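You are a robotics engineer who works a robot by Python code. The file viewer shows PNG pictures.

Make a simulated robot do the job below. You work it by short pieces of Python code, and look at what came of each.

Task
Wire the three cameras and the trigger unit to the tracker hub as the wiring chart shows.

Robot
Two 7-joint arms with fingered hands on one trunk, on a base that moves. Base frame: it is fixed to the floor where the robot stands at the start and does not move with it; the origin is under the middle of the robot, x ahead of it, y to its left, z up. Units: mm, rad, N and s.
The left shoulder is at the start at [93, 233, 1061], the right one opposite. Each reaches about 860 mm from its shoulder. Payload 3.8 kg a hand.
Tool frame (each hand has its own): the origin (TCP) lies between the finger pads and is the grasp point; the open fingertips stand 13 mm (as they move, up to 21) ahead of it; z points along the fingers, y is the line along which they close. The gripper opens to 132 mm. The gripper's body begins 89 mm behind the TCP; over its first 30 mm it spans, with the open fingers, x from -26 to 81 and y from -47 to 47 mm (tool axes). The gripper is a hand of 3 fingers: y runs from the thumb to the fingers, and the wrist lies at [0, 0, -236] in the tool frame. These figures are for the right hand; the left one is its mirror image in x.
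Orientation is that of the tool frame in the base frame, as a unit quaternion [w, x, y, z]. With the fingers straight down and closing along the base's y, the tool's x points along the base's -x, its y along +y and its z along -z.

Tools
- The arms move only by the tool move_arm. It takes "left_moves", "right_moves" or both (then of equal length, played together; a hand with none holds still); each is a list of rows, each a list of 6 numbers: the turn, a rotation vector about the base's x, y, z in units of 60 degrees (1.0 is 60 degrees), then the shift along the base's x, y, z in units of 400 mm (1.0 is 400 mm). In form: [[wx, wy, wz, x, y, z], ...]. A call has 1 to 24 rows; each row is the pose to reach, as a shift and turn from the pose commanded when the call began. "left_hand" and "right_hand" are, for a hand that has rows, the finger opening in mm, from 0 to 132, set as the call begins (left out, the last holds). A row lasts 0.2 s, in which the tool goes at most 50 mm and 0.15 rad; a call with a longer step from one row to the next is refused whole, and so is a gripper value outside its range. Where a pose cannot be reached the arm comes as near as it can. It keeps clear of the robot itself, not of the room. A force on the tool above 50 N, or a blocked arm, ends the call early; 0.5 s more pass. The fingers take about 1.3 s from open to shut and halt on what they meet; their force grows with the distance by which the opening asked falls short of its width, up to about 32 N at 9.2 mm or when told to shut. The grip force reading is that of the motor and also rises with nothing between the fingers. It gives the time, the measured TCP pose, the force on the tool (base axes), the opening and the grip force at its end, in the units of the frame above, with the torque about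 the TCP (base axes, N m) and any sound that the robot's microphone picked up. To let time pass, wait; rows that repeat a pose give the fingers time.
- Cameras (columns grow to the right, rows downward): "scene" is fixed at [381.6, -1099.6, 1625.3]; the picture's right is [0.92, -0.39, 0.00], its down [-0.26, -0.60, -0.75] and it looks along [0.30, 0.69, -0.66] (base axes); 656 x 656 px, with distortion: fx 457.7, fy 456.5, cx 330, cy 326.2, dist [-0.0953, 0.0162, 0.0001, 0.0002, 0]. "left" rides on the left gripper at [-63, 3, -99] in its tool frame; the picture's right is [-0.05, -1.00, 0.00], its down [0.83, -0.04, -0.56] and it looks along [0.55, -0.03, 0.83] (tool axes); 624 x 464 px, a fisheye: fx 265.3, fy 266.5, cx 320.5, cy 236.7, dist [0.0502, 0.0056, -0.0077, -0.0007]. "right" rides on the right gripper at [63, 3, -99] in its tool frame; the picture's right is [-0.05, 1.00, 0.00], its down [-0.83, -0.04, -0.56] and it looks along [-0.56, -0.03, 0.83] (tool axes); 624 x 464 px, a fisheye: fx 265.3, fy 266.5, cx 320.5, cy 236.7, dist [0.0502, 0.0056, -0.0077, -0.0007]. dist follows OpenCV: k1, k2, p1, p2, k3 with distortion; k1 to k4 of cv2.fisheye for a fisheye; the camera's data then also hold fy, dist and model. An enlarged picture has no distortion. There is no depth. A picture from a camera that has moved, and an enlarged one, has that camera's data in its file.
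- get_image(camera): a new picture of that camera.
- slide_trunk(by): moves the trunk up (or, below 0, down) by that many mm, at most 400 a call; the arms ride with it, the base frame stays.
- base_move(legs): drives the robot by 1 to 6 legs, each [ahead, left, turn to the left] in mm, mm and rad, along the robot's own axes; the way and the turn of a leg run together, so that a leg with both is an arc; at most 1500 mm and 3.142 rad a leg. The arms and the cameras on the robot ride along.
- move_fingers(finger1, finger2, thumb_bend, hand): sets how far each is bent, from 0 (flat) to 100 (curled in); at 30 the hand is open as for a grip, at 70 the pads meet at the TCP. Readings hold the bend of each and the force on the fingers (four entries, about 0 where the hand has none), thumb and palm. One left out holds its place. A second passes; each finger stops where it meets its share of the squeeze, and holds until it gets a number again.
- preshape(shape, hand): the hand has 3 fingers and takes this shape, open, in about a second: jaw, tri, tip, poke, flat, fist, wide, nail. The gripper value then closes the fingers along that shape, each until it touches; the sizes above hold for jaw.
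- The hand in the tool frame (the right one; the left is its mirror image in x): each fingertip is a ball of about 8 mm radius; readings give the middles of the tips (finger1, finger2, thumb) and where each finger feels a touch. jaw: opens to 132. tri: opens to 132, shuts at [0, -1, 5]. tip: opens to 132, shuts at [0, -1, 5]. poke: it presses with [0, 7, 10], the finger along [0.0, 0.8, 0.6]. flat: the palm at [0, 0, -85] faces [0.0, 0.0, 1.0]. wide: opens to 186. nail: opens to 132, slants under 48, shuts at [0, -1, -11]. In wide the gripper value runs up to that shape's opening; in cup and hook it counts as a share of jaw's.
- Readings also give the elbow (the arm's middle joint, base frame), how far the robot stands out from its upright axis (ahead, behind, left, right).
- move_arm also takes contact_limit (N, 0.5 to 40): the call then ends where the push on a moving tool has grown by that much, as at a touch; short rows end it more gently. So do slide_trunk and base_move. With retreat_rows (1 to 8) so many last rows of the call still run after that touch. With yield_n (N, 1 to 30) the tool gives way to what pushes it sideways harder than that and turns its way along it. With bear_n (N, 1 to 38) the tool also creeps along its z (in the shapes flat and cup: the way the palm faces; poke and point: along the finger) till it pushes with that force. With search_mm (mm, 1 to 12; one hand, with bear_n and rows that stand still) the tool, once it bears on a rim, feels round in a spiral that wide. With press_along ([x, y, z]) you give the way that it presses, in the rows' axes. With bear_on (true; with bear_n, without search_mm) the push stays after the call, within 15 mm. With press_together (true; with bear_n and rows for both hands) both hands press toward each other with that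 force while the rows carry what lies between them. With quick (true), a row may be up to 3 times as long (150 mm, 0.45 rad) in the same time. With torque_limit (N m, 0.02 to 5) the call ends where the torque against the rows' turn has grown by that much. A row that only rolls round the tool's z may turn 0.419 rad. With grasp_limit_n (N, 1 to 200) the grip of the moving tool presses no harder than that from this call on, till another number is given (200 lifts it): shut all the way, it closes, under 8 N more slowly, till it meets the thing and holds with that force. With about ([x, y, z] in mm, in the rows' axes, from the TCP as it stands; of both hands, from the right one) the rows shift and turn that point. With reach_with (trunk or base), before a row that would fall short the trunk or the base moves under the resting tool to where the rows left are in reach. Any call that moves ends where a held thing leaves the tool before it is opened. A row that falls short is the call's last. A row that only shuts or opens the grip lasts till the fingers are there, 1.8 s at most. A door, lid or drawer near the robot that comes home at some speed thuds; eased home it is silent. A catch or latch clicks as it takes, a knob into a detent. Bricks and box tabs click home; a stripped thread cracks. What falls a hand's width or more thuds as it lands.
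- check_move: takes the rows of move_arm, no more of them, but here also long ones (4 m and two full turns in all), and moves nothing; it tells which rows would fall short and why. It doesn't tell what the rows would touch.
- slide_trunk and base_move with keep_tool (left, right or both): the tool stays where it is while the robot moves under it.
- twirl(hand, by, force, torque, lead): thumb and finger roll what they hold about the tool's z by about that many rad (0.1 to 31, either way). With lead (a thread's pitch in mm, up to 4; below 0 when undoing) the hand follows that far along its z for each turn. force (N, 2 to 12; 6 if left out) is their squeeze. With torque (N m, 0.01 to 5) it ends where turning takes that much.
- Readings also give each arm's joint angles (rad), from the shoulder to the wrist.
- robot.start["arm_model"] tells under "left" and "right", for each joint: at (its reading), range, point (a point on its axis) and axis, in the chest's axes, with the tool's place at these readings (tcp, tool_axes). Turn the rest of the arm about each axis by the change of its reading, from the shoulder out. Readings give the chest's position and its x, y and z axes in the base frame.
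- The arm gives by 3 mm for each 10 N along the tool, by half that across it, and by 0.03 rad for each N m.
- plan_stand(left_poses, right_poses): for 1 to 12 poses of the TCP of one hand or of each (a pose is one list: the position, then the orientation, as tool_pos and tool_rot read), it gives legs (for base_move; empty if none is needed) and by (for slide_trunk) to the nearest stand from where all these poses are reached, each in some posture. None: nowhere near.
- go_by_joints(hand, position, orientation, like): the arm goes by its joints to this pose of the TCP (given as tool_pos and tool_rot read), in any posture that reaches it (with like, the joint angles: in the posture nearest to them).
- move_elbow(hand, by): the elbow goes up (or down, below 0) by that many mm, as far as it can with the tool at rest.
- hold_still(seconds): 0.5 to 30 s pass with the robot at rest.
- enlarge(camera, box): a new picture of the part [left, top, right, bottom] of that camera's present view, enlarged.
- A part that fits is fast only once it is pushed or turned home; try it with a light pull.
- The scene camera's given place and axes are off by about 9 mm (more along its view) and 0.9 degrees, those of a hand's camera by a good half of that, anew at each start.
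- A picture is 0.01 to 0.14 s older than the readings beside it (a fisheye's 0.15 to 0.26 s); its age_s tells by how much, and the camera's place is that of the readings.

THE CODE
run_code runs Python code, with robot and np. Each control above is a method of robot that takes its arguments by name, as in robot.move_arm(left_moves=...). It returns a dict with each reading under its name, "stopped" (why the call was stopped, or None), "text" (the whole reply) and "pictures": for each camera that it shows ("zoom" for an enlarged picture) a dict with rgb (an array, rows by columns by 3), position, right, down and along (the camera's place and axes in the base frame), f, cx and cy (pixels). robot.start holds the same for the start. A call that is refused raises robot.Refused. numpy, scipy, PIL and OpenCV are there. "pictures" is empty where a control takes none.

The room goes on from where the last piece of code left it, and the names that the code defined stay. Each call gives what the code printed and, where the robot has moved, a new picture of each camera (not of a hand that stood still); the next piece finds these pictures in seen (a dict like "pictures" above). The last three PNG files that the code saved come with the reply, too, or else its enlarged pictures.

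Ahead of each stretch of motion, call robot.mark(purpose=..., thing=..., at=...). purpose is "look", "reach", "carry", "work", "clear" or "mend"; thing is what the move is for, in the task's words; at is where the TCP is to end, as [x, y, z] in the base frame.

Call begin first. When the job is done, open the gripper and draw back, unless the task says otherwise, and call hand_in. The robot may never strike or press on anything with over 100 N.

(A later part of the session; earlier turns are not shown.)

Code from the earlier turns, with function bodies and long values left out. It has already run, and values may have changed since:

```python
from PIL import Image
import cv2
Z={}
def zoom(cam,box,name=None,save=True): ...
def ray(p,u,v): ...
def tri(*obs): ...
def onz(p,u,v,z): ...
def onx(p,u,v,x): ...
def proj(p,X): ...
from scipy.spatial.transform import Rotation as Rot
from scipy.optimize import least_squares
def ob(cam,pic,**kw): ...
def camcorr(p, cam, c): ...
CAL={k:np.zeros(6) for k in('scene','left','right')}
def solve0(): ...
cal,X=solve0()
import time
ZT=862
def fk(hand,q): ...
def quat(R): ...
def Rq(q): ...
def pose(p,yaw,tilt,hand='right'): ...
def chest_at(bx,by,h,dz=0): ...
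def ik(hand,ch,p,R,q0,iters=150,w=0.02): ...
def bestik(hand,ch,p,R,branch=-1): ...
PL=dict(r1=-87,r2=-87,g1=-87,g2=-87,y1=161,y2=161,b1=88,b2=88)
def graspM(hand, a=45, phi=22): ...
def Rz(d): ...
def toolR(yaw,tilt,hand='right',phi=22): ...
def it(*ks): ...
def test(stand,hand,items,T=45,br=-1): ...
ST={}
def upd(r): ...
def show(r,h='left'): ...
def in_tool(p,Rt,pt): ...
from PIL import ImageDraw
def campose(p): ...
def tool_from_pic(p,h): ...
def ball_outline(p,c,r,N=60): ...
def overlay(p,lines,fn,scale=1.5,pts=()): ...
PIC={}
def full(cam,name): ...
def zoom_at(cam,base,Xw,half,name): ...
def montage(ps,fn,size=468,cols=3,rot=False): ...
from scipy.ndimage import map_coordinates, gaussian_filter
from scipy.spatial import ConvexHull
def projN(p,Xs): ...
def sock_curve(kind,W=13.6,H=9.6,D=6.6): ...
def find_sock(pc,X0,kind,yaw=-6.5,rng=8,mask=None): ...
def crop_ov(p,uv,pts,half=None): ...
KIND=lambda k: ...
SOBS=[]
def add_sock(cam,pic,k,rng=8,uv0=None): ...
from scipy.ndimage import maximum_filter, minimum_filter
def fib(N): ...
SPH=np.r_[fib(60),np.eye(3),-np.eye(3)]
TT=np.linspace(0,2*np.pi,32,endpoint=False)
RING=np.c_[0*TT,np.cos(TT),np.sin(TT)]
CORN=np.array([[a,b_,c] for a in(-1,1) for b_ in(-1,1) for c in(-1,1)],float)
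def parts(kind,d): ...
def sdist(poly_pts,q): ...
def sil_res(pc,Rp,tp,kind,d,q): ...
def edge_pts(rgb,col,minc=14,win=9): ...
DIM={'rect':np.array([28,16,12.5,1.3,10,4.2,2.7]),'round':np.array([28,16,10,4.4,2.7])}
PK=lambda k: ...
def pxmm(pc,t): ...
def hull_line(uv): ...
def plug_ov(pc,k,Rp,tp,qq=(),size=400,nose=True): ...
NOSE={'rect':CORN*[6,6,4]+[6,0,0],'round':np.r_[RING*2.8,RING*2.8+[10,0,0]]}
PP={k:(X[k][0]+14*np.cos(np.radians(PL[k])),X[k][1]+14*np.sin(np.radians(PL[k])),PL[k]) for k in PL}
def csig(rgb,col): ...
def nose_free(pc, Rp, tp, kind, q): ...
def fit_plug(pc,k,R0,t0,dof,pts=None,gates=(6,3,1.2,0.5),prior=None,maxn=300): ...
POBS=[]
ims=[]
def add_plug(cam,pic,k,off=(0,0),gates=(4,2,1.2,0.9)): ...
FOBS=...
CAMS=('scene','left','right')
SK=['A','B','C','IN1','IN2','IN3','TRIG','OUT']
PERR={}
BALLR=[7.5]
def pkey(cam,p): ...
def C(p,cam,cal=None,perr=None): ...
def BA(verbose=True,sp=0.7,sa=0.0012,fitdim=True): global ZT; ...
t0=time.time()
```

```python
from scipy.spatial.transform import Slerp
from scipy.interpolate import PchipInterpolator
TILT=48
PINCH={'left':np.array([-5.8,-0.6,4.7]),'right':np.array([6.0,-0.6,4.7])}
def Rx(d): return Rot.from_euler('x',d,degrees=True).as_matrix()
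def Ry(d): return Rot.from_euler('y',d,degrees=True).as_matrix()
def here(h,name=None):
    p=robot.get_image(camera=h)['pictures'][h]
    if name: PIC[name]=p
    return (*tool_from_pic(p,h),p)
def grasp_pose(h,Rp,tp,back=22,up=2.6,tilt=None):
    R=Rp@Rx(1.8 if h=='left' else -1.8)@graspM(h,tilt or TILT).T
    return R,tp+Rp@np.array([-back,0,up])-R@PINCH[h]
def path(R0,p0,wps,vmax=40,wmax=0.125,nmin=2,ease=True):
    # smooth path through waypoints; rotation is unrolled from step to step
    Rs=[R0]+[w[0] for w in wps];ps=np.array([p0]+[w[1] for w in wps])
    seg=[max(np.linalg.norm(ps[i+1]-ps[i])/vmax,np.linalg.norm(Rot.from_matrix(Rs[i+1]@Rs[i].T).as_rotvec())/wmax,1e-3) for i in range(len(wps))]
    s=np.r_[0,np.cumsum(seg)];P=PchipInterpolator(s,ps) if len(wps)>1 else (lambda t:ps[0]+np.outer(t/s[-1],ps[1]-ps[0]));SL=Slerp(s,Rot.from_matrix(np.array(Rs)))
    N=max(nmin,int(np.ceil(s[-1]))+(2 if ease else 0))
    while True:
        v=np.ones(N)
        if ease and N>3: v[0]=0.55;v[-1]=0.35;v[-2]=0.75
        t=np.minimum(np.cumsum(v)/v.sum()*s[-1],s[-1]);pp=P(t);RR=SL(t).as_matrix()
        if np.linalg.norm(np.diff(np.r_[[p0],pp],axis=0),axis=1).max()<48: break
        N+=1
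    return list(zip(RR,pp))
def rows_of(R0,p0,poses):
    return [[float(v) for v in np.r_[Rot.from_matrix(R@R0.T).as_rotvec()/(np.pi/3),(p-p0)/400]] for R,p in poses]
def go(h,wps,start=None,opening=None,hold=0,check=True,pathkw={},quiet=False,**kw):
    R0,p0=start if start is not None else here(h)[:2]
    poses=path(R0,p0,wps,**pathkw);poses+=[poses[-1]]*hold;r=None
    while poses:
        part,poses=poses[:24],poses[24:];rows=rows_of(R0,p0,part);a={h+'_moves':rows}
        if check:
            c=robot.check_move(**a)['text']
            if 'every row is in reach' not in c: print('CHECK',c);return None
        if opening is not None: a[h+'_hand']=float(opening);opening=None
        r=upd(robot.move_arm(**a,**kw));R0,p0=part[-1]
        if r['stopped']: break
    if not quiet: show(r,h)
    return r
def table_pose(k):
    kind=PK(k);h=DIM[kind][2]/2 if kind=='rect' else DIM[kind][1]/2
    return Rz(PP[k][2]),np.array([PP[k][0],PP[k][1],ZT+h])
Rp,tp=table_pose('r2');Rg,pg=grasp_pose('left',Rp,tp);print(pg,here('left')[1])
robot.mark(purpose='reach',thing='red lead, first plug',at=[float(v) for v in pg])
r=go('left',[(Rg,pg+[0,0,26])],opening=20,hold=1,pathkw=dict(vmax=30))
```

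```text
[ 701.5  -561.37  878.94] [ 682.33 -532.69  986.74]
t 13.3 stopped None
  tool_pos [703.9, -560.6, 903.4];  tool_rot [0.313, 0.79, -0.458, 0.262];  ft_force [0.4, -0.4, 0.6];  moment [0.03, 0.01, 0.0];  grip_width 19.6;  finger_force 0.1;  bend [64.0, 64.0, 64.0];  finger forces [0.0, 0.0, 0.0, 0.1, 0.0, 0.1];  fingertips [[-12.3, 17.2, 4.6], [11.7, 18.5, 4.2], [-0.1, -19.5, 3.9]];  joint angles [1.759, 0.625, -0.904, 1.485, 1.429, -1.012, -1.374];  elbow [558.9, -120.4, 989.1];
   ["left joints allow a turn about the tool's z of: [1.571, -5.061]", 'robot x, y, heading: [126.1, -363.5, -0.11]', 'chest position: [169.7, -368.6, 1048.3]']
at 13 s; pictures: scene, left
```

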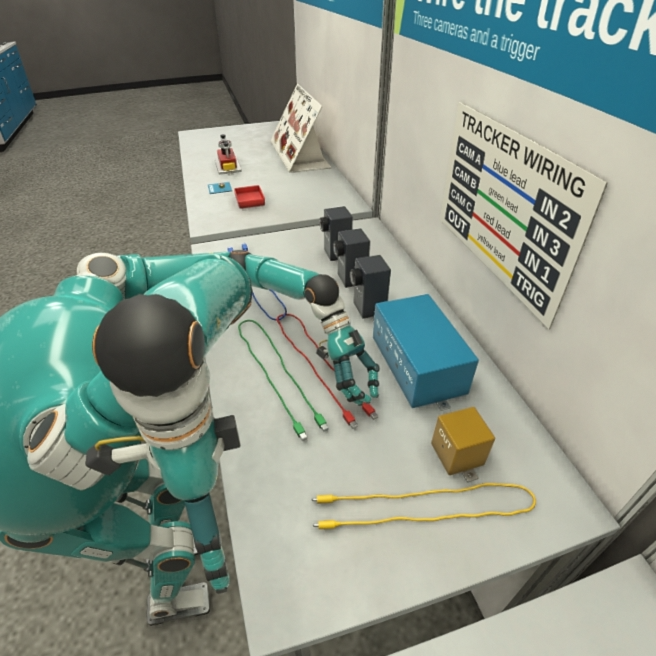

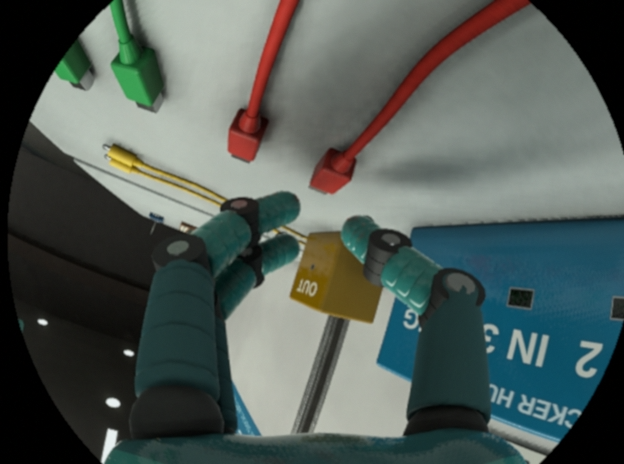

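```python
R1_,p1_,b=here('left','L3');print(p1_,p1_-pg,np.degrees(Rot.from_matrix(R1_@Rg.T).as_rotvec()))
ims=[]
for k in('r2','r1','g2'):
    zoom_at('left',b,table_pose(k)[1]+table_pose(k)[0]@[-16,0,0],42 if k!='g2' else 55,'L3_'+k);add_plug('left','L3_'+k,k,gates=(3,2,1.2,0.8))
for k in('IN3','OUT'): zoom_at('left',b,X[k],39,'L3_'+k);add_sock('left','L3_'+k,k,4)
BA(False)
p=zoom('left',[255,170,395,310],'L3_f');pc=C(p,'left')
overlay(pc,[ball_outline(pc,p1_+R1_@np.array(c),8) for c in ST['left_fingertips']],'o2.png',1.2)
montage(ims,'o1.png',400,3)
p=zoom('scene',[325,360,395,430],'S3');pc=C(p,'scene')
overlay(pc,[ball_outline(pc,p1_+R1_@np.array(c),8) for c in ST['left_fingertips']],'o3.png',1.2)
```

```text
[ 702.09 -561.94  903.79] [ 0.58 -0.57 24.85] [-0.17  0.26  0.15]
L3_r2 r2 [ 703.36 -583.34  868.99] -80.6 322 0.18
L3_r1 r1 [ 655.58 -587.72  868.99] -86.0 367 0.22
L3_g2 g2 [ 600.07 -571.19  868.99] -82.2 472 0.37
L3_IN3 IN3 [244.85 263.63] [-1.79 -1.61  0.99  1.02] 60.0
L3_OUT OUT [327.98 305.17] [ 2.92 -0.5   1.04  1.05] 52.0
rms 0.4 ZT 861.5 +- 0.77 ball 8.07 {'rect': array([27.72, 15.75, 13.69,  1.86, 12.31,  4.75,  2.17]), 'round': array([28. , 16. , 10. ,  4.4,  2.7])}
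scene [ 4.33 -4.12 -7.81] [ 0.14  0.1  -0.05] sd [2.64 1.78 2.2 ] [0.07 0.14 0.11]
left [-0.26 -1.22 -5.18] [ 0.43  0.21 -0.2 ] sd [0.47 0.46 1.62] [0.07 0.1  0.07]
right [ 2.05  2.   11.36] [ 0.37 -0.05 -0.41] sd [1.7  1.27 1.42] [0.12 0.11 0.11]
A [859.62  33.97 906.27] [1.55 2.13 0.81]
B [ 843.58 -110.14  906.48] [1.26 1.68 0.78]
C [ 827.58 -254.25  906.29] [1.08 1.67 0.79]
IN1 [ 811.45 -400.98  906.13] [0.89 1.62 0.76]
IN2 [ 805.33 -455.74  906.12] [0.85 1.62 0.75]
IN3 [ 799.21 -510.5   906.14] [0.84 1.62 0.74]
TRIG [ 793.09 -565.25  906.18] [0.84 1.64 0.75]
OUT [ 774.58 -732.07  906.53] [0.91 1.73 0.76]
g1 [ 549.44 -576.02  -85.29]
g2 [ 597.4 -572.   -85.2]
r1 [ 654.9  -588.88  -85.6 ]
r2 [ 703.73 -584.48  -81.44]
at 13 s; pictures: o2.png, o1.png, o3.png
```

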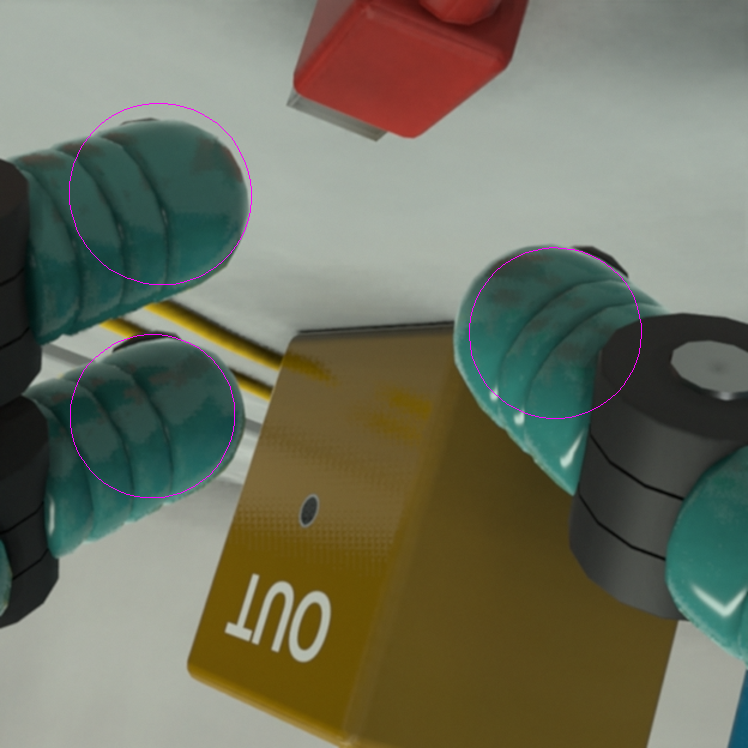

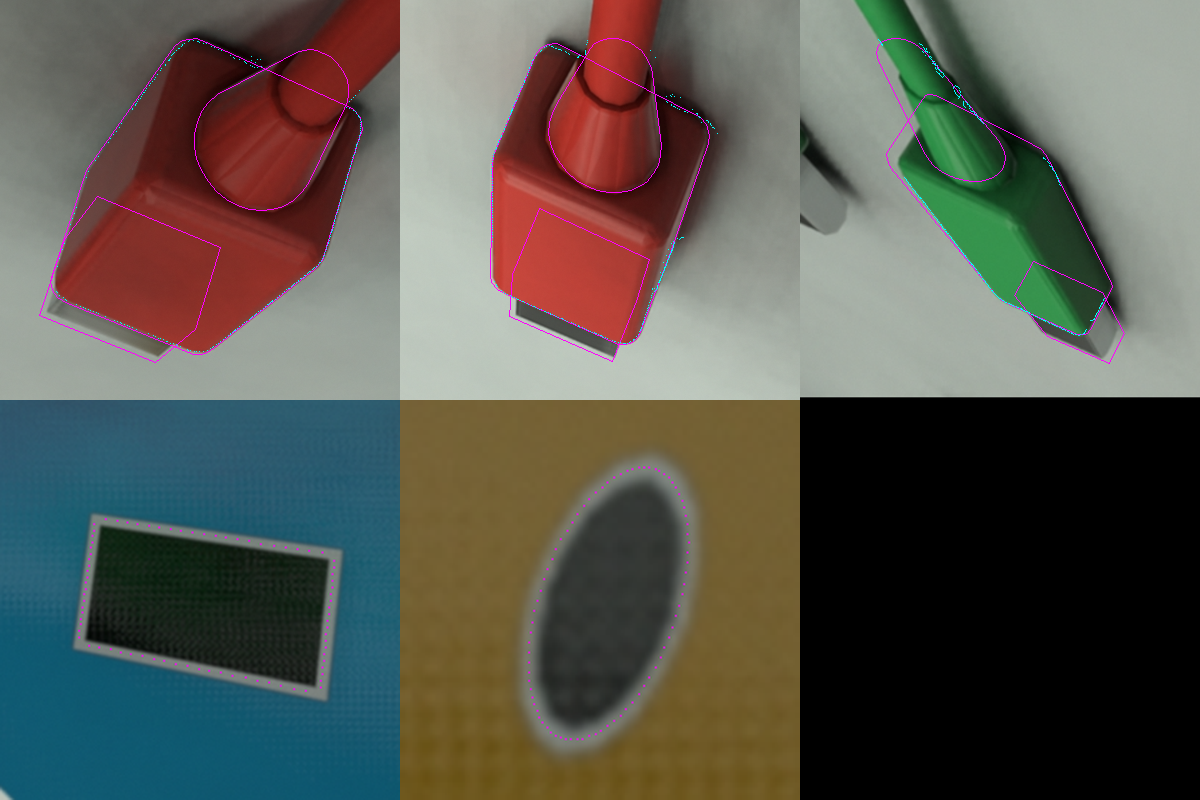

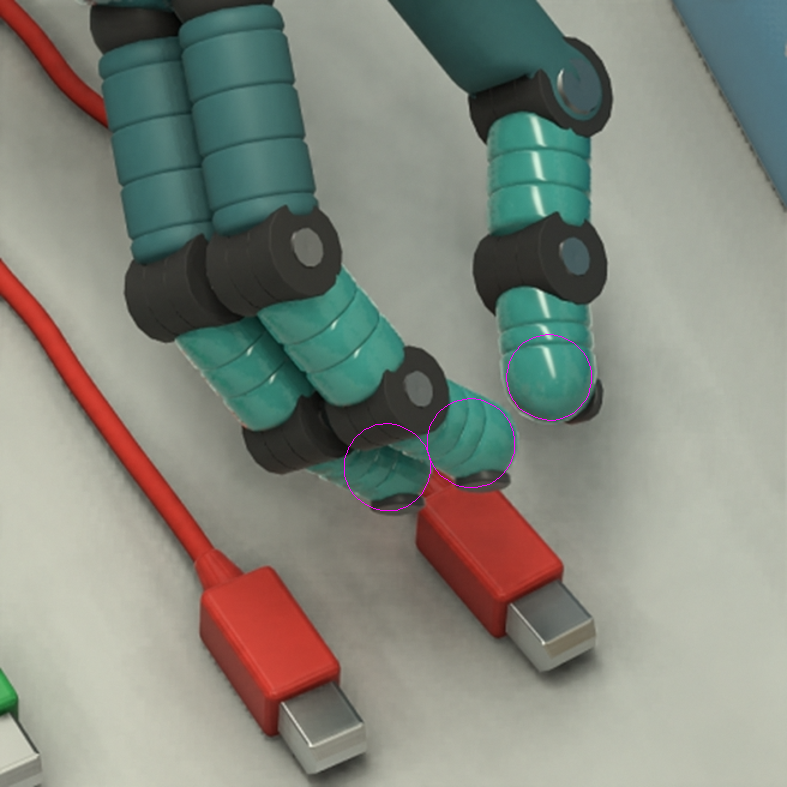

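```python
POBS=[o for o in POBS if o[1]!='L3_g2']
DIM['rect']=np.array([27.8,15.8,13.8,1.85,10.3,4.6,2.7])
def tool_true(p,h):
    Rt,pt=tool_from_pic(p,h);Ra,ta=campose(camcorr(p,h,CAL[h]));Rb,tb=campose(C(p,h));D=Rb@Ra.T
    return D@Rt,tb+D@(pt-ta)
import io,contextlib
def quietly(f,*a,**k):
    with contextlib.redirect_stdout(io.StringIO()): return f(*a,**k)
quietly(BA,False,fitdim=False);print(ZT,PP['r2'],CAL['left'])
Rp,tp=table_pose('r2');Rg,pg=grasp_pose('left',Rp,tp);R0,p0=tool_true(PIC['L3'],'left');print(p0,pg)
r=go('left',[(Rg,pg)],start=(R0,p0),hold=1,pathkw=dict(vmax=8),contact_limit=3)
R1_,p1_,b=here('left','L4');print(p1_-pg,np.degrees(Rot.from_matrix(R1_@Rg.T).as_rotvec()))
p=zoom('left',[255,160,395,300],'L4_f');pc=C(p,'left')
overlay(pc,[hull_line(projN(pc,P@Rp.T+tp)) for P in parts('rect',DIM['rect'])],'o1.png',1.2)
p=zoom('scene',[335,375,395,435],'S4');Image.fromarray(p['rgb']).save('o2.png')
```

```text
861.2161699469274 (np.float64(703.8809348966215), np.float64(-584.8460472585901), np.float64(-81.4336150602505)) [-0.25 -1.24 -5.19  0.01  0.   -0.  ]
[ 701.49 -560.72  904.43] [ 702.01 -563.14  878.07]
t 15.2 stopped None
  tool_pos [704.7, -564.8, 878.9];  tool_rot [0.309, 0.789, -0.459, 0.266];  ft_force [0.2, -0.8, 3.0];  moment [0.01, -0.05, 0.03];  grip_width 20.4;  finger_force 0.1;  bend [64.0, 64.0, 64.0];  finger forces [0.0, 0.0, 0.0, 0.0, 2.5, 0.1];  fingertips [[-12.3, 17.2, 4.6], [11.7, 18.5, 4.2], [-0.1, -19.5, 3.9]];  joint angles [1.724, 0.607, -0.923, 1.48, 1.389, -0.977, -1.384];  elbow [560.2, -123.7, 977.9];
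   ["left joints allow a turn about the tool's z of: [1.571, -5.061]", 'robot x, y, heading: [126.1, -363.5, -0.11]', 'chest position: [169.6, -368.5, 1048.3]']
[ 0.93 -1.18  1.13] [ 0.01 -0.34  0.12]
at 15 s; pictures: scene, left, o1.png, o2.png
```

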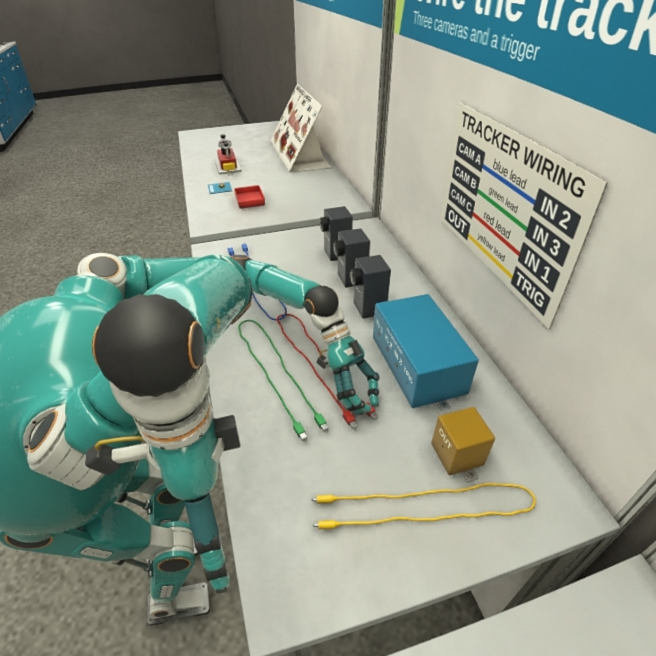

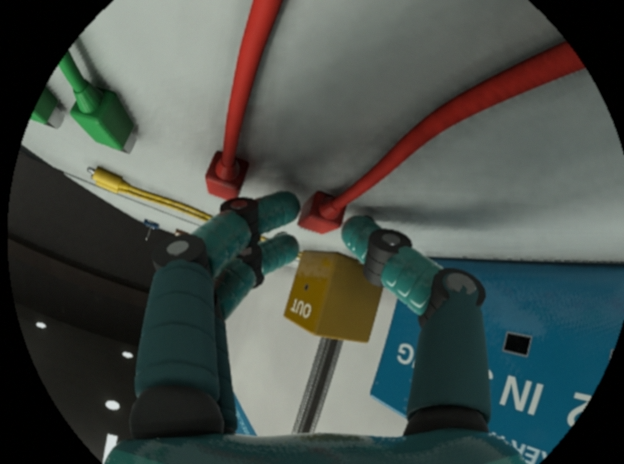

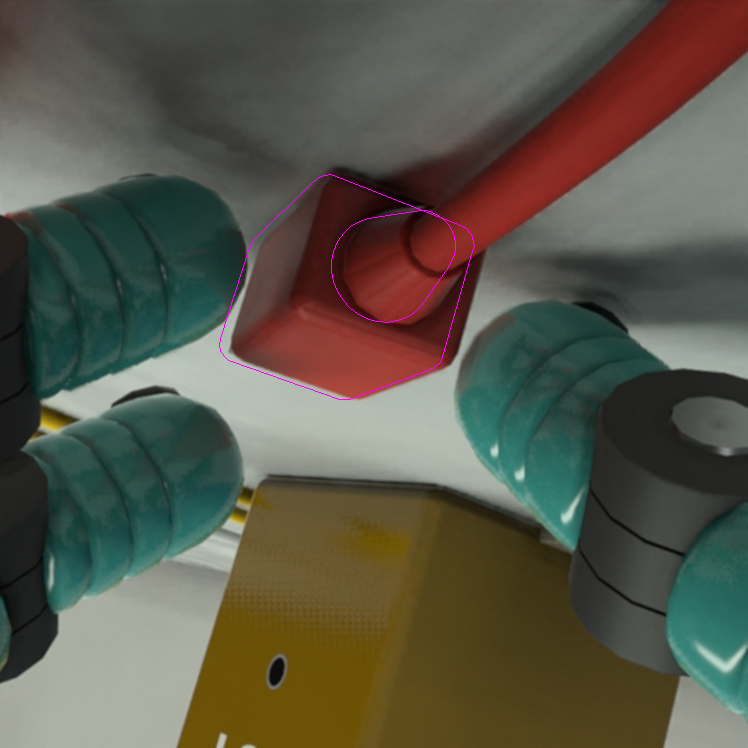

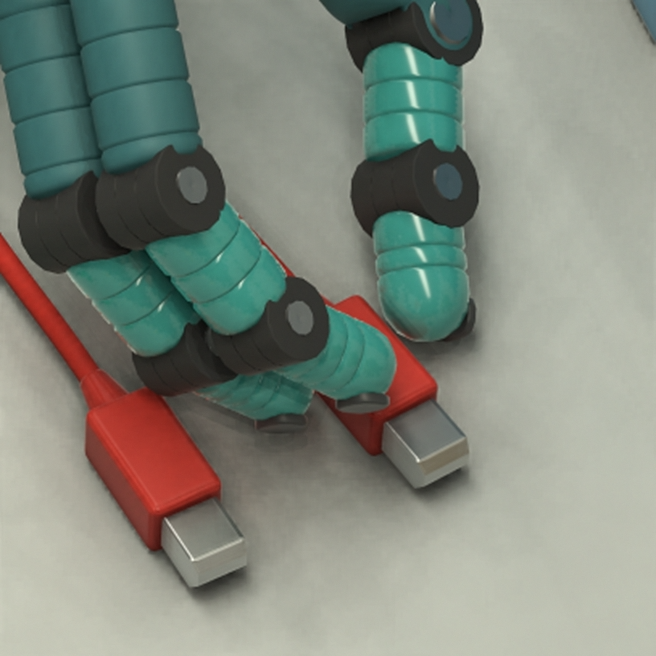

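```python
def toolcam(p,h):
    # the picture with its camera placed in the tool frame (calibrated mount)
    Rt,pt=tool_from_pic(p,h);return in_tool(camcorr(p,h,CAL[h]),Rt,pt)
def finger_free(rgb,q,d=7):
    t=gaussian_filter(csig(rgb,'t'),1.5)>16
    t=cv2.morphologyEx(t.astype(np.uint8),cv2.MORPH_OPEN,np.ones((5,5),np.uint8))
    dt=cv2.distanceTransform((1-t).astype(np.uint8),cv2.DIST_L2,3)
    return q[dt[q[:,1].astype(int),q[:,0].astype(int)]>d]
def ypr(R): return Rot.from_matrix(R).as_euler('ZYX',degrees=True)
pt_=toolcam(Z['L4_f'],'left');Rpt=R1_.T@Rp;tpt=R1_.T@(tp-p1_)
q=finger_free(pt_['rgb'],edge_pts(pt_['rgb'],'r',minc=10))
Rf,tf,qq,e=fit_plug(pt_,'r2',Rpt,tpt,[0,1,2],pts=q,gates=(2,1,0.5),prior=[0.3,0.01,0.01])
print(e,Rpt.T@(tf-tpt),'pinch in plug',Rf.T@(PINCH['left']-tf),[Rf.T@(np.array(c)-tf) for c in ST['left_fingertips']])
plug_ov(pt_,'r2',Rf,tf,qq,600).save('o1.png')
```

```text
0.12956041728107495 [-0.87  0.91 -0.29] pinch in plug [-19.82  -0.12   4.01] [array([-19.42, -19.07,   3.85]), array([ -4.53, -11.9 ,  21.31]), array([-21.65,  19.55,   3.95])]
at 15 s; pictures: o1.png
```

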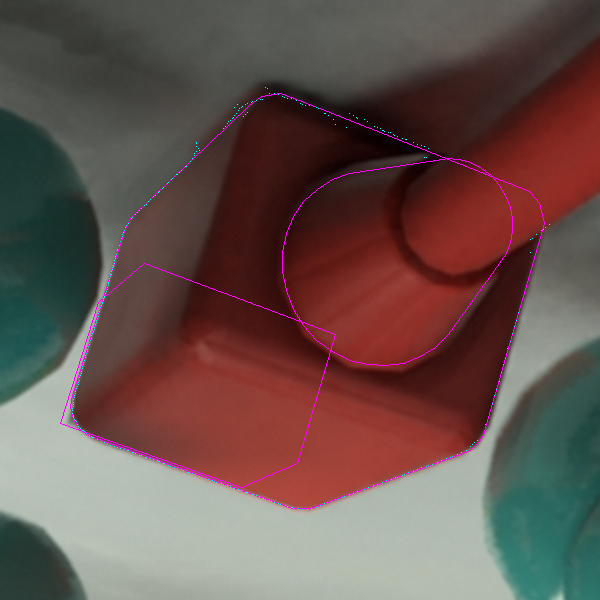

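```python
def rel(h,ds,**kw):
    # rows given as plain shifts in mm from the commanded pose
    return upd(robot.move_arm(**{h+'_moves':[[0,0,0]+[float(v)/400 for v in d] for d in ds]},**kw))
e_=Rp[:,0]
r=rel('left',[-2.5*e_])
r=rel('left',[[0,0,-0.4],[0,0,-0.6],[0,0,-0.6],[0,0,-0.6]],left_hand=0);show(r)
R1_,p1_,b=here('left','L5')
p=zoom('left',[255,160,395,300],'L5_f');Image.fromarray(p['rgb']).save('o1.png')
p=zoom('scene',[335,375,395,435],'S5');Image.fromarray(p['rgb']).save('o2.png')
```

```text
t 17.4 stopped None
  tool_pos [704.1, -562.4, 877.7];  tool_rot [0.309, 0.791, -0.458, 0.264];  ft_force [0.7, 0.4, 2.1];  moment [0.0, 0.05, 0.02];  grip_width 7.8;  finger_force 14.6;  bend [66.0, 75.0, 68.0];  finger forces [17.3, 0.1, 0.0, 0.1, 19.8, 0.1];  fingertips [[-11.6, 14.6, 4.5], [12.3, -3.0, -0.1], [0.0, -9.2, 2.4]];  joint angles [1.719, 0.614, -0.92, 1.489, 1.393, -0.979, -1.384];  elbow [555.1, -119.5, 971.9];
   ["left joints allow a turn about the tool's z of: [1.571, -5.061]", 'robot x, y, heading: [126.1, -363.5, -0.11]', 'chest position: [169.6, -368.6, 1048.3]']
at 17 s; pictures: scene, left, o1.png, o2.png
```

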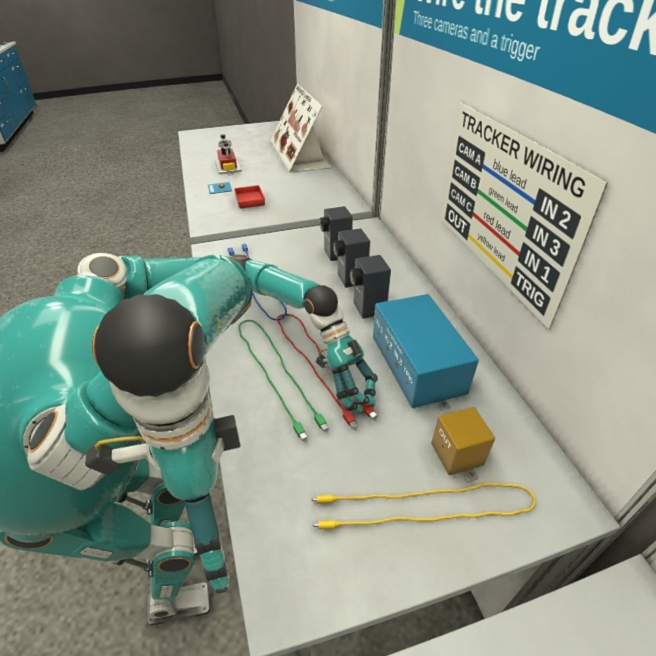

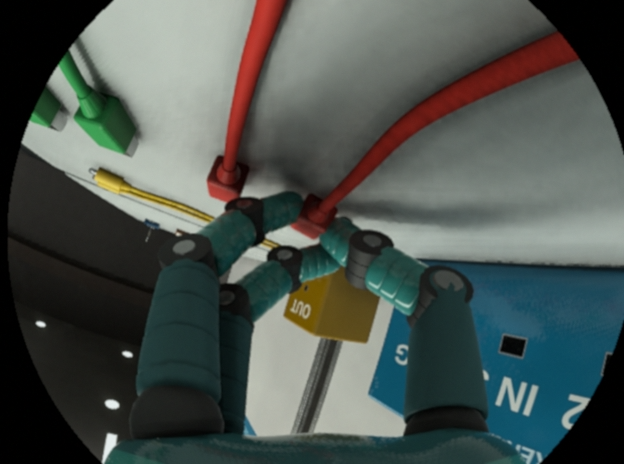

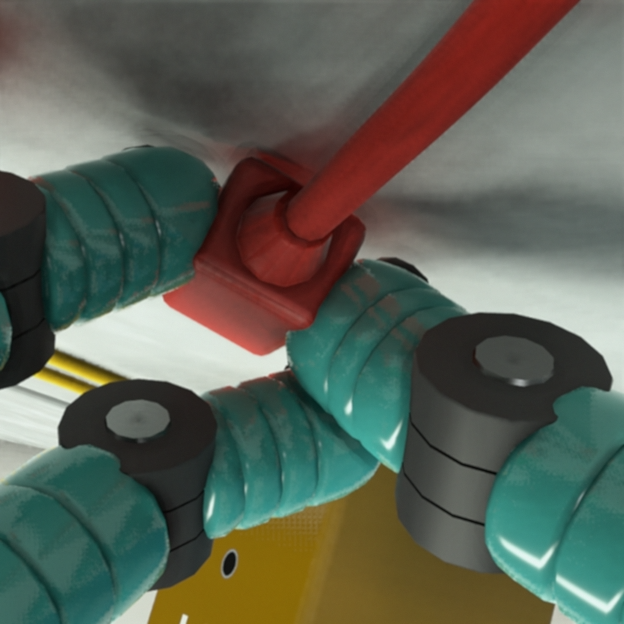

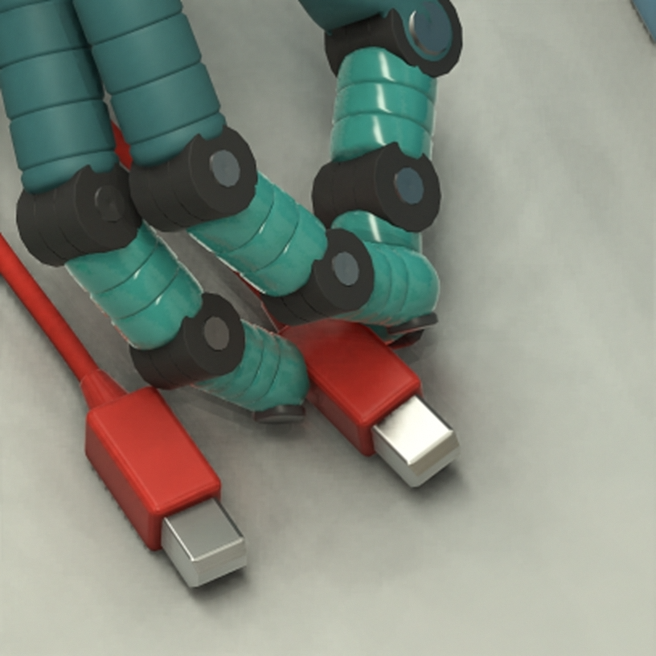

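```python
def fit_multi(views,k,R0,t0,gates=(3,1.5,0.8,0.4),prior=(0.3,0.3,0.3,0.02,0.02,0.02),maxn=250,extra=None):
    # views: (picture with its camera in the tool frame, edge points, sigma of its place in mm)
    kind=PK(k);nv=len(views);x=np.zeros(6+3*nv)
    def pose(x): return R0@Rot.from_rotvec(x[3:6]/50).as_matrix(),t0+R0@x[:3]
    def one(i,x,q):
        R,t=pose(x);pc=views[i][0];return sil_res(pc,R,t+x[6+3*i:9+3*i],kind,DIM[kind],q)/pxmm(pc,t0)
    for g in gates:
        Q=[]
        for i,(pc,q,sg) in enumerate(views):
            R,t=pose(x);q1=nose_free(pc,R,t+x[6+3*i:9+3*i],kind,q);qq=q1[np.abs(one(i,x,q1))<g];Q.append(qq[::max(1,len(qq)//maxn)])
        def f_(x):
            r=[np.arcsinh(one(i,x,Q[i])/(g/3))*(g/3)/0.5 for i in range(nv) if len(Q[i])]
            r+=[x[6+3*i:9+3*i]/views[i][2] for i in range(nv)]+[x[:6]*np.array(prior)]
            if extra is not None: r.append(extra(*pose(x)))
            return np.concatenate(r)
        s=least_squares(f_,x);x=s.x
    R,t=pose(x);sd=np.sqrt(np.diag(np.linalg.inv(s.jac.T@s.jac)))
    ims=[plug_ov(views[i][0],k,R,t+x[6+3*i:9+3*i],Q[i],500) for i in range(nv)]
    return R,t,dict(rms=[round(float(np.sqrt(np.mean(one(i,x,Q[i])**2))),2) for i in range(nv)],n=[len(q) for q in Q],sd=np.r_[sd[:3],np.degrees(sd[3:6]/50)],off=x[6:]),ims
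def view(pic,cam,h,k,Rt,pt,sg):
    pc=toolcam(pic,h) if cam==h else in_tool(C(pic,cam),Rt,pt)
    return (pc,finger_free(pc['rgb'],edge_pts(pc['rgb'],k[0],minc=10),7 if cam==h else 4),sg)
M0=graspM('left',TILT)@Rx(-1.8)
t0=np.array([-5.8,2.7,3.45])-M0@[-22,0,4]
Rh,th,info,ims=fit_multi([view(Z['L5_f'],'left','left','r2',R1_,p1_,0.01),view(Z['S5'],'scene','left','r2',R1_,p1_,1.0)],'r2',M0@Rx(8),t0)
print(info,'ypr world',ypr(R1_@Rh),'tips in plug',[Rh.T@(np.array(c)-th) for c in ST['left_fingertips']]);montage(ims,'o1.png',500)
```

```text
{'rms': [0.11, 0.13], 'n': [311, 291], 'sd': array([0.63, 0.13, 0.12, 0.48, 0.48, 0.22]), 'off': array([ 0.  , -0.  , -0.  , -0.16,  0.78,  1.16])} ypr world [-77.75  -2.5   10.83] tips in plug [array([-22.69, -12.23,   4.21]), array([-13.48,  14.45,  14.48]), array([-21.2 ,  14.25,   2.8 ])]
at 17 s; pictures: o1.png
```

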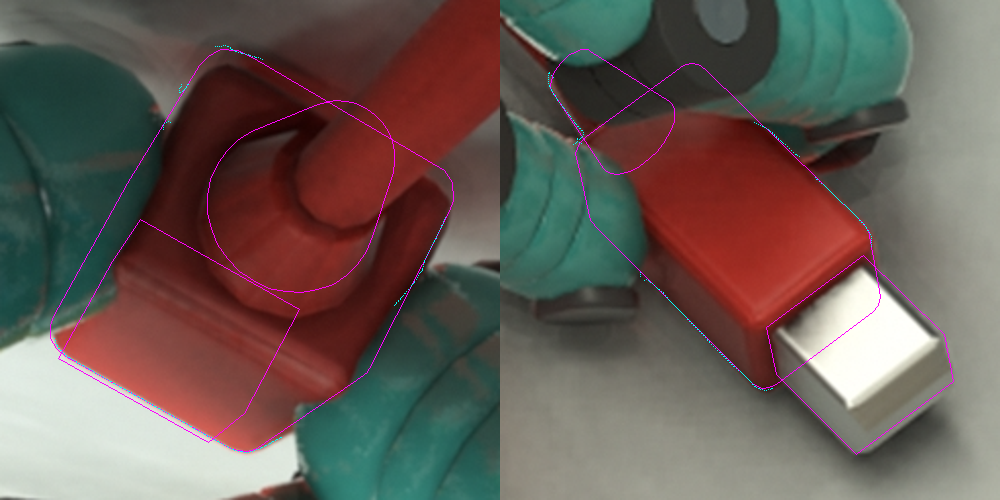

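```python
YAW=-6.37;n=Rz(YAW)[:,0];lft=Rz(YAW)[:,1];UP=np.array([0,0,1.])
def tool_for(Rd,td,Rh,th): 
    R=Rd@Rh.T;return R,td-R@th
Rt,pt=tool_for(Rz(YAW),X['C']-n*34,Rh,th);print(pt)
robot.mark(purpose='carry',thing='red lead, plug for CAM C',at=[float(v) for v in pt])
def mixR(Ra,Rb,s): return Rot.from_rotvec(Rot.from_matrix(Rb@Ra.T).as_rotvec()*s).as_matrix()@Ra
wps=[(R1_,p1_+[0,0,18]),(mixR(R1_,Rt,0.12),p1_+[0,25,60]),(mixR(R1_,Rt,0.7),np.array([722,-370,950])),(Rt,pt-n*22+[0,-8,10]),(Rt,pt)]
r=go('left',wps,start=(R1_,p1_),hold=1,pathkw=dict(vmax=32,wmax=0.11))
```

```text
[ 773.86 -241.56  914.38]
t 21.0 stopped None
  tool_pos [774.5, -242.6, 909.3];  tool_rot [0.176, 0.909, 0.125, 0.356];  ft_force [0.2, -0.6, -0.2];  moment [-0.01, 0.01, -0.01];  grip_width 5.6;  finger_force 14.5;  bend [66.0, 75.0, 68.0];  finger forces [10.3, 0.0, 0.0, 0.0, 12.0, 0.0];  fingertips [[-11.6, 14.6, 4.5], [12.0, -1.9, 0.8], [-0.2, -9.6, 2.4]];  joint angles [1.487, 1.258, -0.747, 2.044, 0.913, -1.255, -0.045];  elbow [477.8, 75.9, 1013.1];
   ["left joints allow a turn about the tool's z of: [3.142, -4.712]", 'robot x, y, heading: [126.1, -363.5, -0.11]', 'chest position: [170.7, -369.7, 1047.5]']
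at 21 s; pictures: scene, left
```

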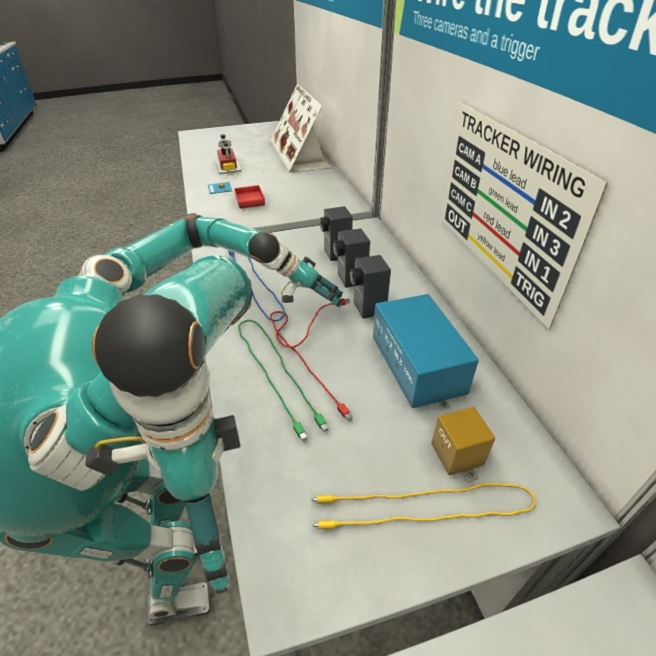

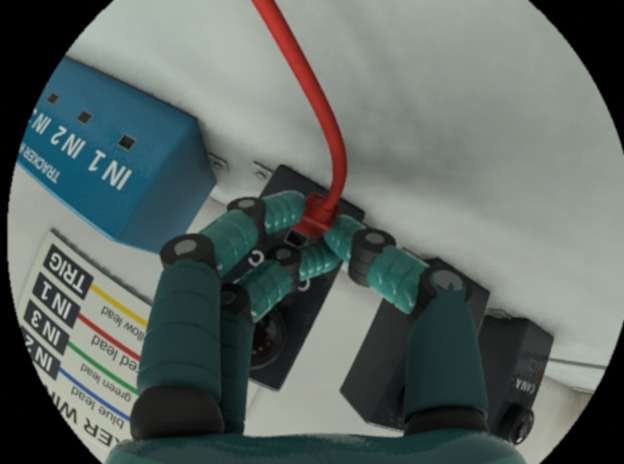

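```python
R1_,p1_,b=here('left','L6');print(p1_-pt,np.degrees(Rot.from_matrix(R1_@Rt.T).as_rotvec()))
ims=[]
zoom('left',[272,183,352,263],'L6_f')
for k in('IN1','IN2','IN3','A'): zoom_at('left',b,X[k],39,'L6_'+k);add_sock('left','L6_'+k,k,5)
add_sock('left','L6_f','C',6)
montage(ims,'o3.png',240,5)
bS=full('scene','S6');zoom_at('scene',bS,p1_+R1_@th,28,'S6_p')
Image.fromarray(Z['L6_f']['rgb']).resize((936,936),Image.BICUBIC).save('o1.png');Image.fromarray(Z['S6_p']['rgb']).save('o2.png')
```

```text
[-0.36 -1.18 -1.7 ] [ 0.06  0.07 -0.  ]
L6_IN1 IN1 [382.53 375.22] [2.33 2.03 0.99 1.01] 60.0
L6_IN2 IN2 [313.1  536.89] [3.1  2.17 0.99 1.01] 54.9
L6_IN3 IN3 [186.07 497.85] [3.85 2.31 0.99 1.01] 58.9
L6_A A [232.18 258.  ] [-5.17  0.58  0.99  1.01] 46.9
L6_f C [197.83 437.85] [0.2  1.43 0.99 1.  ] 49.9
at 21 s; pictures: o3.png, o1.png, o2.png
```

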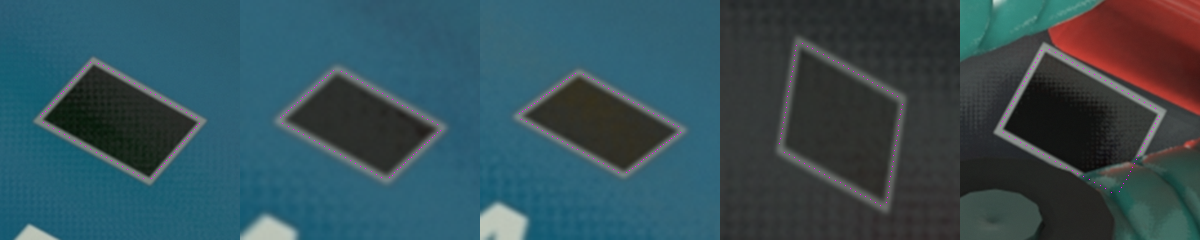

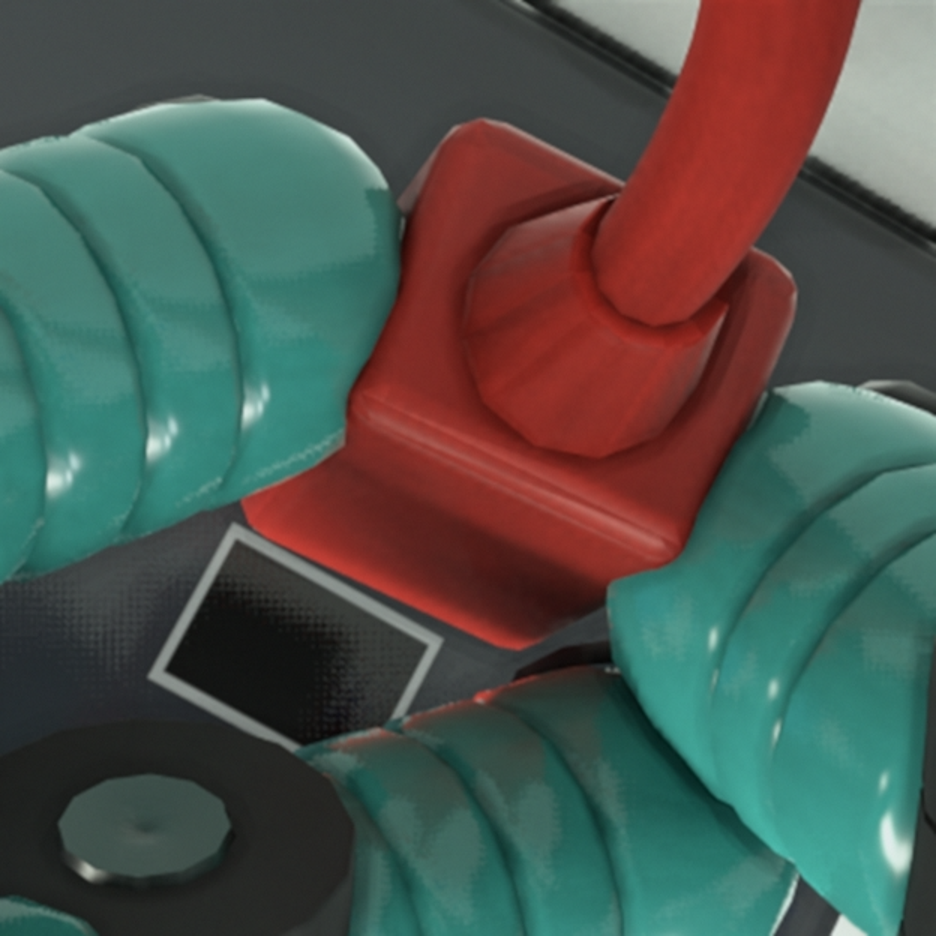

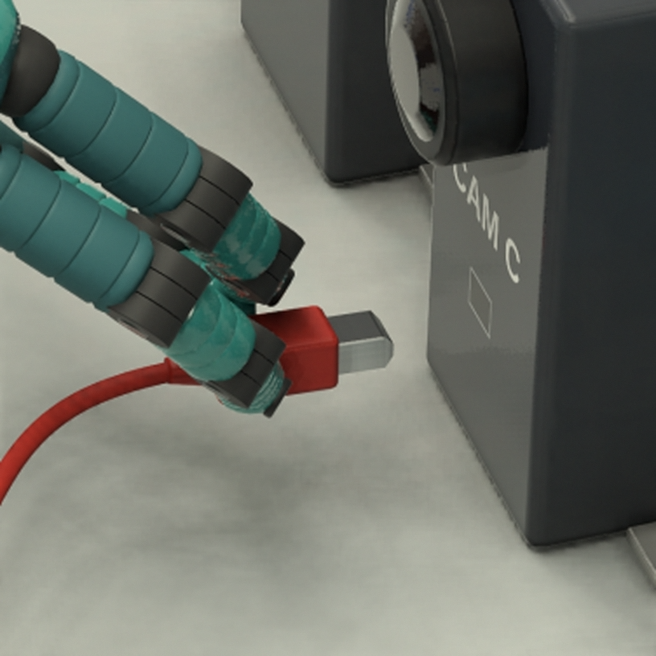

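```python
BA(True,sp=1.0,fitdim=False);print()
Rc,pc_=tool_true(PIC['L6'],'left')
Rh2,th2,info,ims=fit_multi([view(Z['L6_f'],'left','left','r2',Rc,pc_,0.01),view(Z['S6_p'],'scene','left','r2',Rc,pc_,0.7)],'r2',Rh,th,prior=(0.1,0.1,0.1,0.02,0.02,0.02))
print(info,'ypr world',ypr(Rc@Rh2),'shift in hand',Rh.T@(th2-th));montage(ims,'o1.png',600)
def nose_err(Rc,pc_,Rh,th,k,Ln=12): return Rz(YAW).T@(pc_+Rc@(th+Rh[:,0]*Ln)-X[k])
print('nose rel socket',nose_err(Rc,pc_,Rh2,th2,'C'))
Rh1,th1,info,_=fit_multi([view(Z['L6_f'],'left','left','r2',Rc,pc_,0.01)],'r2',Rh,th,prior=(0.1,0.1,0.1,0.02,0.02,0.02))
print('hand cam only',info,ypr(Rc@Rh1),nose_err(Rc,pc_,Rh1,th1,'C'))
```

```text
rms 0.38 ZT 861.74 +- 0.74 ball 8.11 {'rect': array([27.8 , 15.79, 13.79,  1.86, 10.3 ,  4.6 ,  2.7 ]), 'round': array([28. , 16. , 10. ,  4.4,  2.7])}
scene [ 2.3  -5.38 -9.72] [ 0.12  0.22 -0.01] sd [2.45 1.6  1.79] [0.07 0.13 0.11]
left [ 0.11 -1.16 -6.25] [ 0.42  0.16 -0.08] sd [0.44 0.45 0.93] [0.07 0.11 0.06]
right [ 2.82  1.53 10.02] [ 0.32 -0.11 -0.34] sd [1.49 1.35 1.38] [0.12 0.11 0.11]
A [861.22  34.89 906.69] [1.39 1.46 0.79]
B [ 844.83 -109.24  906.98] [1.12 0.97 0.76]
C [ 828.63 -253.46  906.71] [0.97 0.92 0.75]
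IN1 [ 812.18 -400.45  906.66] [0.82 0.93 0.74]
IN2 [ 805.96 -455.31  906.65] [0.81 0.94 0.73]
IN3 [ 799.74 -510.17  906.66] [0.82 0.96 0.73]
TRIG [ 793.52 -565.03  906.7 ] [0.85 0.99 0.74]
OUT [ 774.7  -732.15  907.01] [1.   1.1  0.77]
g1 [ 549.29 -575.37  -85.43]
g2 [ 597.26 -571.41  -85.64]
r1 [ 654.97 -588.45  -85.75]
r2 [ 703.94 -584.17  -81.51]
('left', np.float64(531.2), np.float64(-1.6), np.float64(1016.5)) [ 1.32 -0.14  0.02] [-0.16  0.07 -0.11]
('left', np.float64(650.1), np.float64(-423.7), np.float64(1016.1)) [-1.4   0.4   1.62] [ 0.06  0.09 -0.07]
('left', np.float64(658.6), np.float64(-455.3), np.float64(926.5)) [ 0.04  1.03 -1.15] [ 0.13 -0.16  0.11]
('left', np.float64(660.3), np.float64(-244.7), np.float64(943.7)) [ 0.65 -0.49 -0.87] [-0.01  0.02  0.07]
('right', np.float64(227.7), np.float64(-444.2), np.float64(1277.4)) [ 1.32 -0.27  0.93] [ 0.04  0.04 -0.04]
('right', np.float64(300.3), np.float64(-828.5), np.float64(1276.8)) [-1.01  0.44  0.18] [-0.02 -0.05  0.02]
s_cams C [0.01 0.07] | s_cams B [-0.04 -0.18] | s_cams A [0.09 0.08] | r_cams C [ 0.06 -0.01] | r_cams B [-0.13  0.19] | s_hub IN1 [-0.   -0.09] | s_hub IN2 [-0.01  0.  ] | s_hub IN3 [-0.03  0.02] | s_hub TRIG [0.03 0.09] | r_hub IN1 [-0.04 -0.01] | r_hub IN2 [-0.11 -0.05] | r_hub IN3 [ 0.02 -0.08] | r_hub TRIG [ 0.12 -0.06] | s_out OUT [ 0.05 -0.08] | r_out OUT [0.05 0.25] | L1_B B [ 0.01 -0.2 ] | L1_hub IN2 [-0.09 -0.  ] | L1_hub IN3 [0.01 0.08] | L1_hub TRIG [0.15 0.21] | L2_TRIG TRIG [-0.04 -0.06] | L2_IN3 IN3 [-0.06  0.01] | L2_IN2 IN2 [0.07 0.17] | L2_OUT OUT [ 0.2  -0.03] | R2_OUT OUT [-0.04  0.02] | L3_IN3 IN3 [0.05 0.06] | L3_OUT OUT [-0.24 -0.18] | L6_IN1 IN1 [ 0.02 -0.04] | L6_IN2 IN2 [ 0.02 -0.02] | L6_IN3 IN3 [ 0.   -0.02] | L6_A A [-0.    0.05] | L6_f C [-0.01  0.01] | L2_r2 r2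 0.06 | s_plugs r2 0.04 | r_plugs r2 0.08 | L2_r1 r1 0.05 | s_plugs r1 0.05 | r_plugs r1 0.06 | L2_g2 g2 0.09 | s_plugs g2 0.04 | r_plugs g2 0.08 | L2_g1 g1 0.07 | s_plugs g1 0.04 | r_plugs g1 0.09 | L3_r2 r2 0.08 | L3_r1 r1 0.06 | L2_f1 [ 0.78 -0.18 -0.3 ] [-0.2 -0.1 -0.  -0.1 -0.   0.2  0.2 -0.  -0.3] | L2_f2 [ 0.02 -0.42  0.06] [-0.  -0.1 -0.1  0.   0.2  0.1  0.1 -0.2] | L2_th [-0.36  0.28  0.11] [ 0.3  0.2  0.  -0.  -0.  -0.1 -0.   0.1  0.3] | 
{'rms': [0.07, 0.12], 'n': [273, 303], 'sd': array([0.45, 0.12, 0.12, 0.55, 0.27, 0.36]), 'off': array([ 0.  ,  0.  , -0.  , -0.14, -0.03,  0.08])} ypr world [-7.99  0.21 -4.67] shift in hand [ 0.33  0.72 -0.84]
nose rel socket [-23.69  -1.25  -3.71]
hand cam only {'rms': [0.12], 'n': [370], 'sd': array([0.57, 0.22, 0.14, 0.56, 0.32, 0.52]), 'off': array([ 0., -0., -0.])} [-2.    0.89 -2.54] [-24.36   2.39  -3.85]
at 21 s; pictures: o1.png
```

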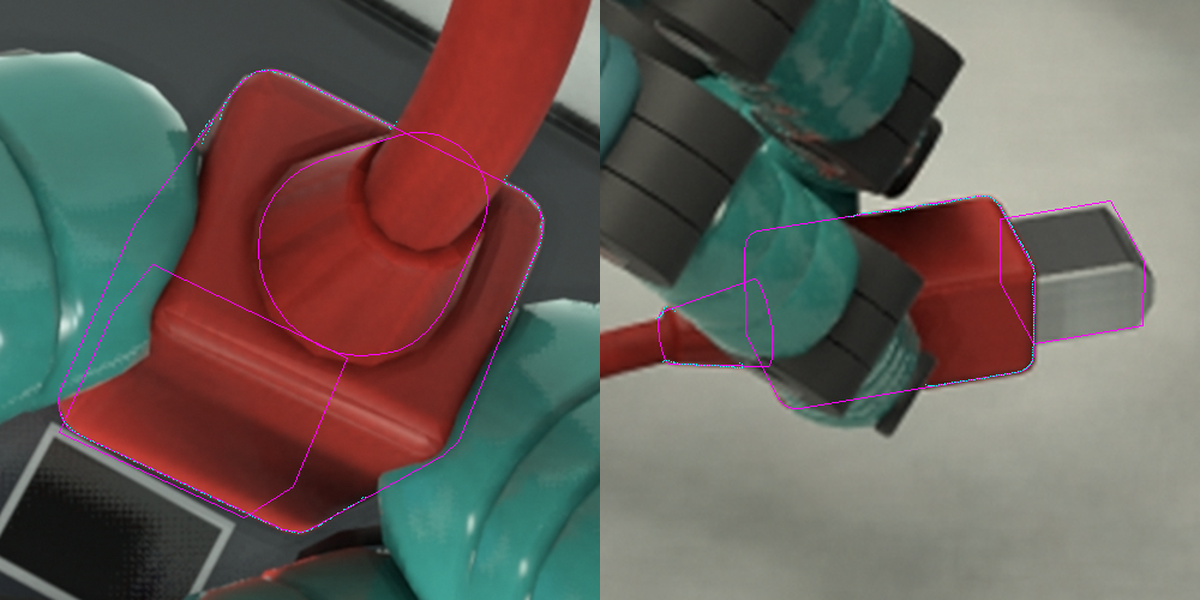

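```python
Rh,th=Rh2,th2
Rt,pt=tool_for(Rz(YAW),X['C']-n*24,Rh,th)
r=go('left',[(Rt,pt)],start=(Rc,pc_),hold=1,pathkw=dict(vmax=8,wmax=0.05))
R1_,p1_,b=here('left','L7');print(p1_-pt,np.degrees(Rot.from_matrix(R1_@Rt.T).as_rotvec()))
ims=[]
zoom('left',[272,183,352,263],'L7_f')
for k in('IN1','IN2','IN3'): zoom_at('left',b,X[k],39,'L7_'+k);add_sock('left','L7_'+k,k,5)
bS=full('scene','S7');zoom_at('scene',bS,p1_+R1_@th,28,'S7_p')
Image.fromarray(Z['L7_f']['rgb']).resize((936,936),Image.BICUBIC).save('o1.png');Image.fromarray(Z['S7_p']['rgb']).save('o2.png')
```

```text
t 22.5 stopped None
  tool_pos [787.9, -243.2, 914.3];  tool_rot [0.136, 0.911, 0.123, 0.37];  ft_force [0.0, -1.3, 0.0];  moment [0.0, 0.0, 0.03];  grip_width 5.6;  finger_force 14.7;  bend [66.0, 75.0, 68.0];  finger forces [10.2, 0.0, 0.0, 0.0, 12.2, 0.0];  fingertips [[-11.6, 14.6, 4.5], [12.0, -1.9, 0.8], [-0.2, -9.6, 2.4]];  joint angles [1.553, 1.203, -0.792, 1.997, 0.864, -1.342, -0.065];  elbow [494.6, 56.8, 1014.5];
   ["left joints allow a turn about the tool's z of: [3.142, -4.712]", 'robot x, y, heading: [126.1, -363.5, -0.11]', 'chest position: [170.6, -369.7, 1047.5]']
[ 1.93 -0.56  0.05] [-0.16  0.01  0.06]
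L7_IN1 IN1 [372.13 359.3 ] [-0.35  0.43  1.    1.02] 60.0
L7_IN2 IN2 [232.75 519.87] [-0.31  0.44  1.    1.02] 59.5
L7_IN3 IN3 [ 44.07 461.28] [-0.08  0.53  1.    1.02] 60.0
at 23 s; pictures: scene, left, o1.png, o2.png
```

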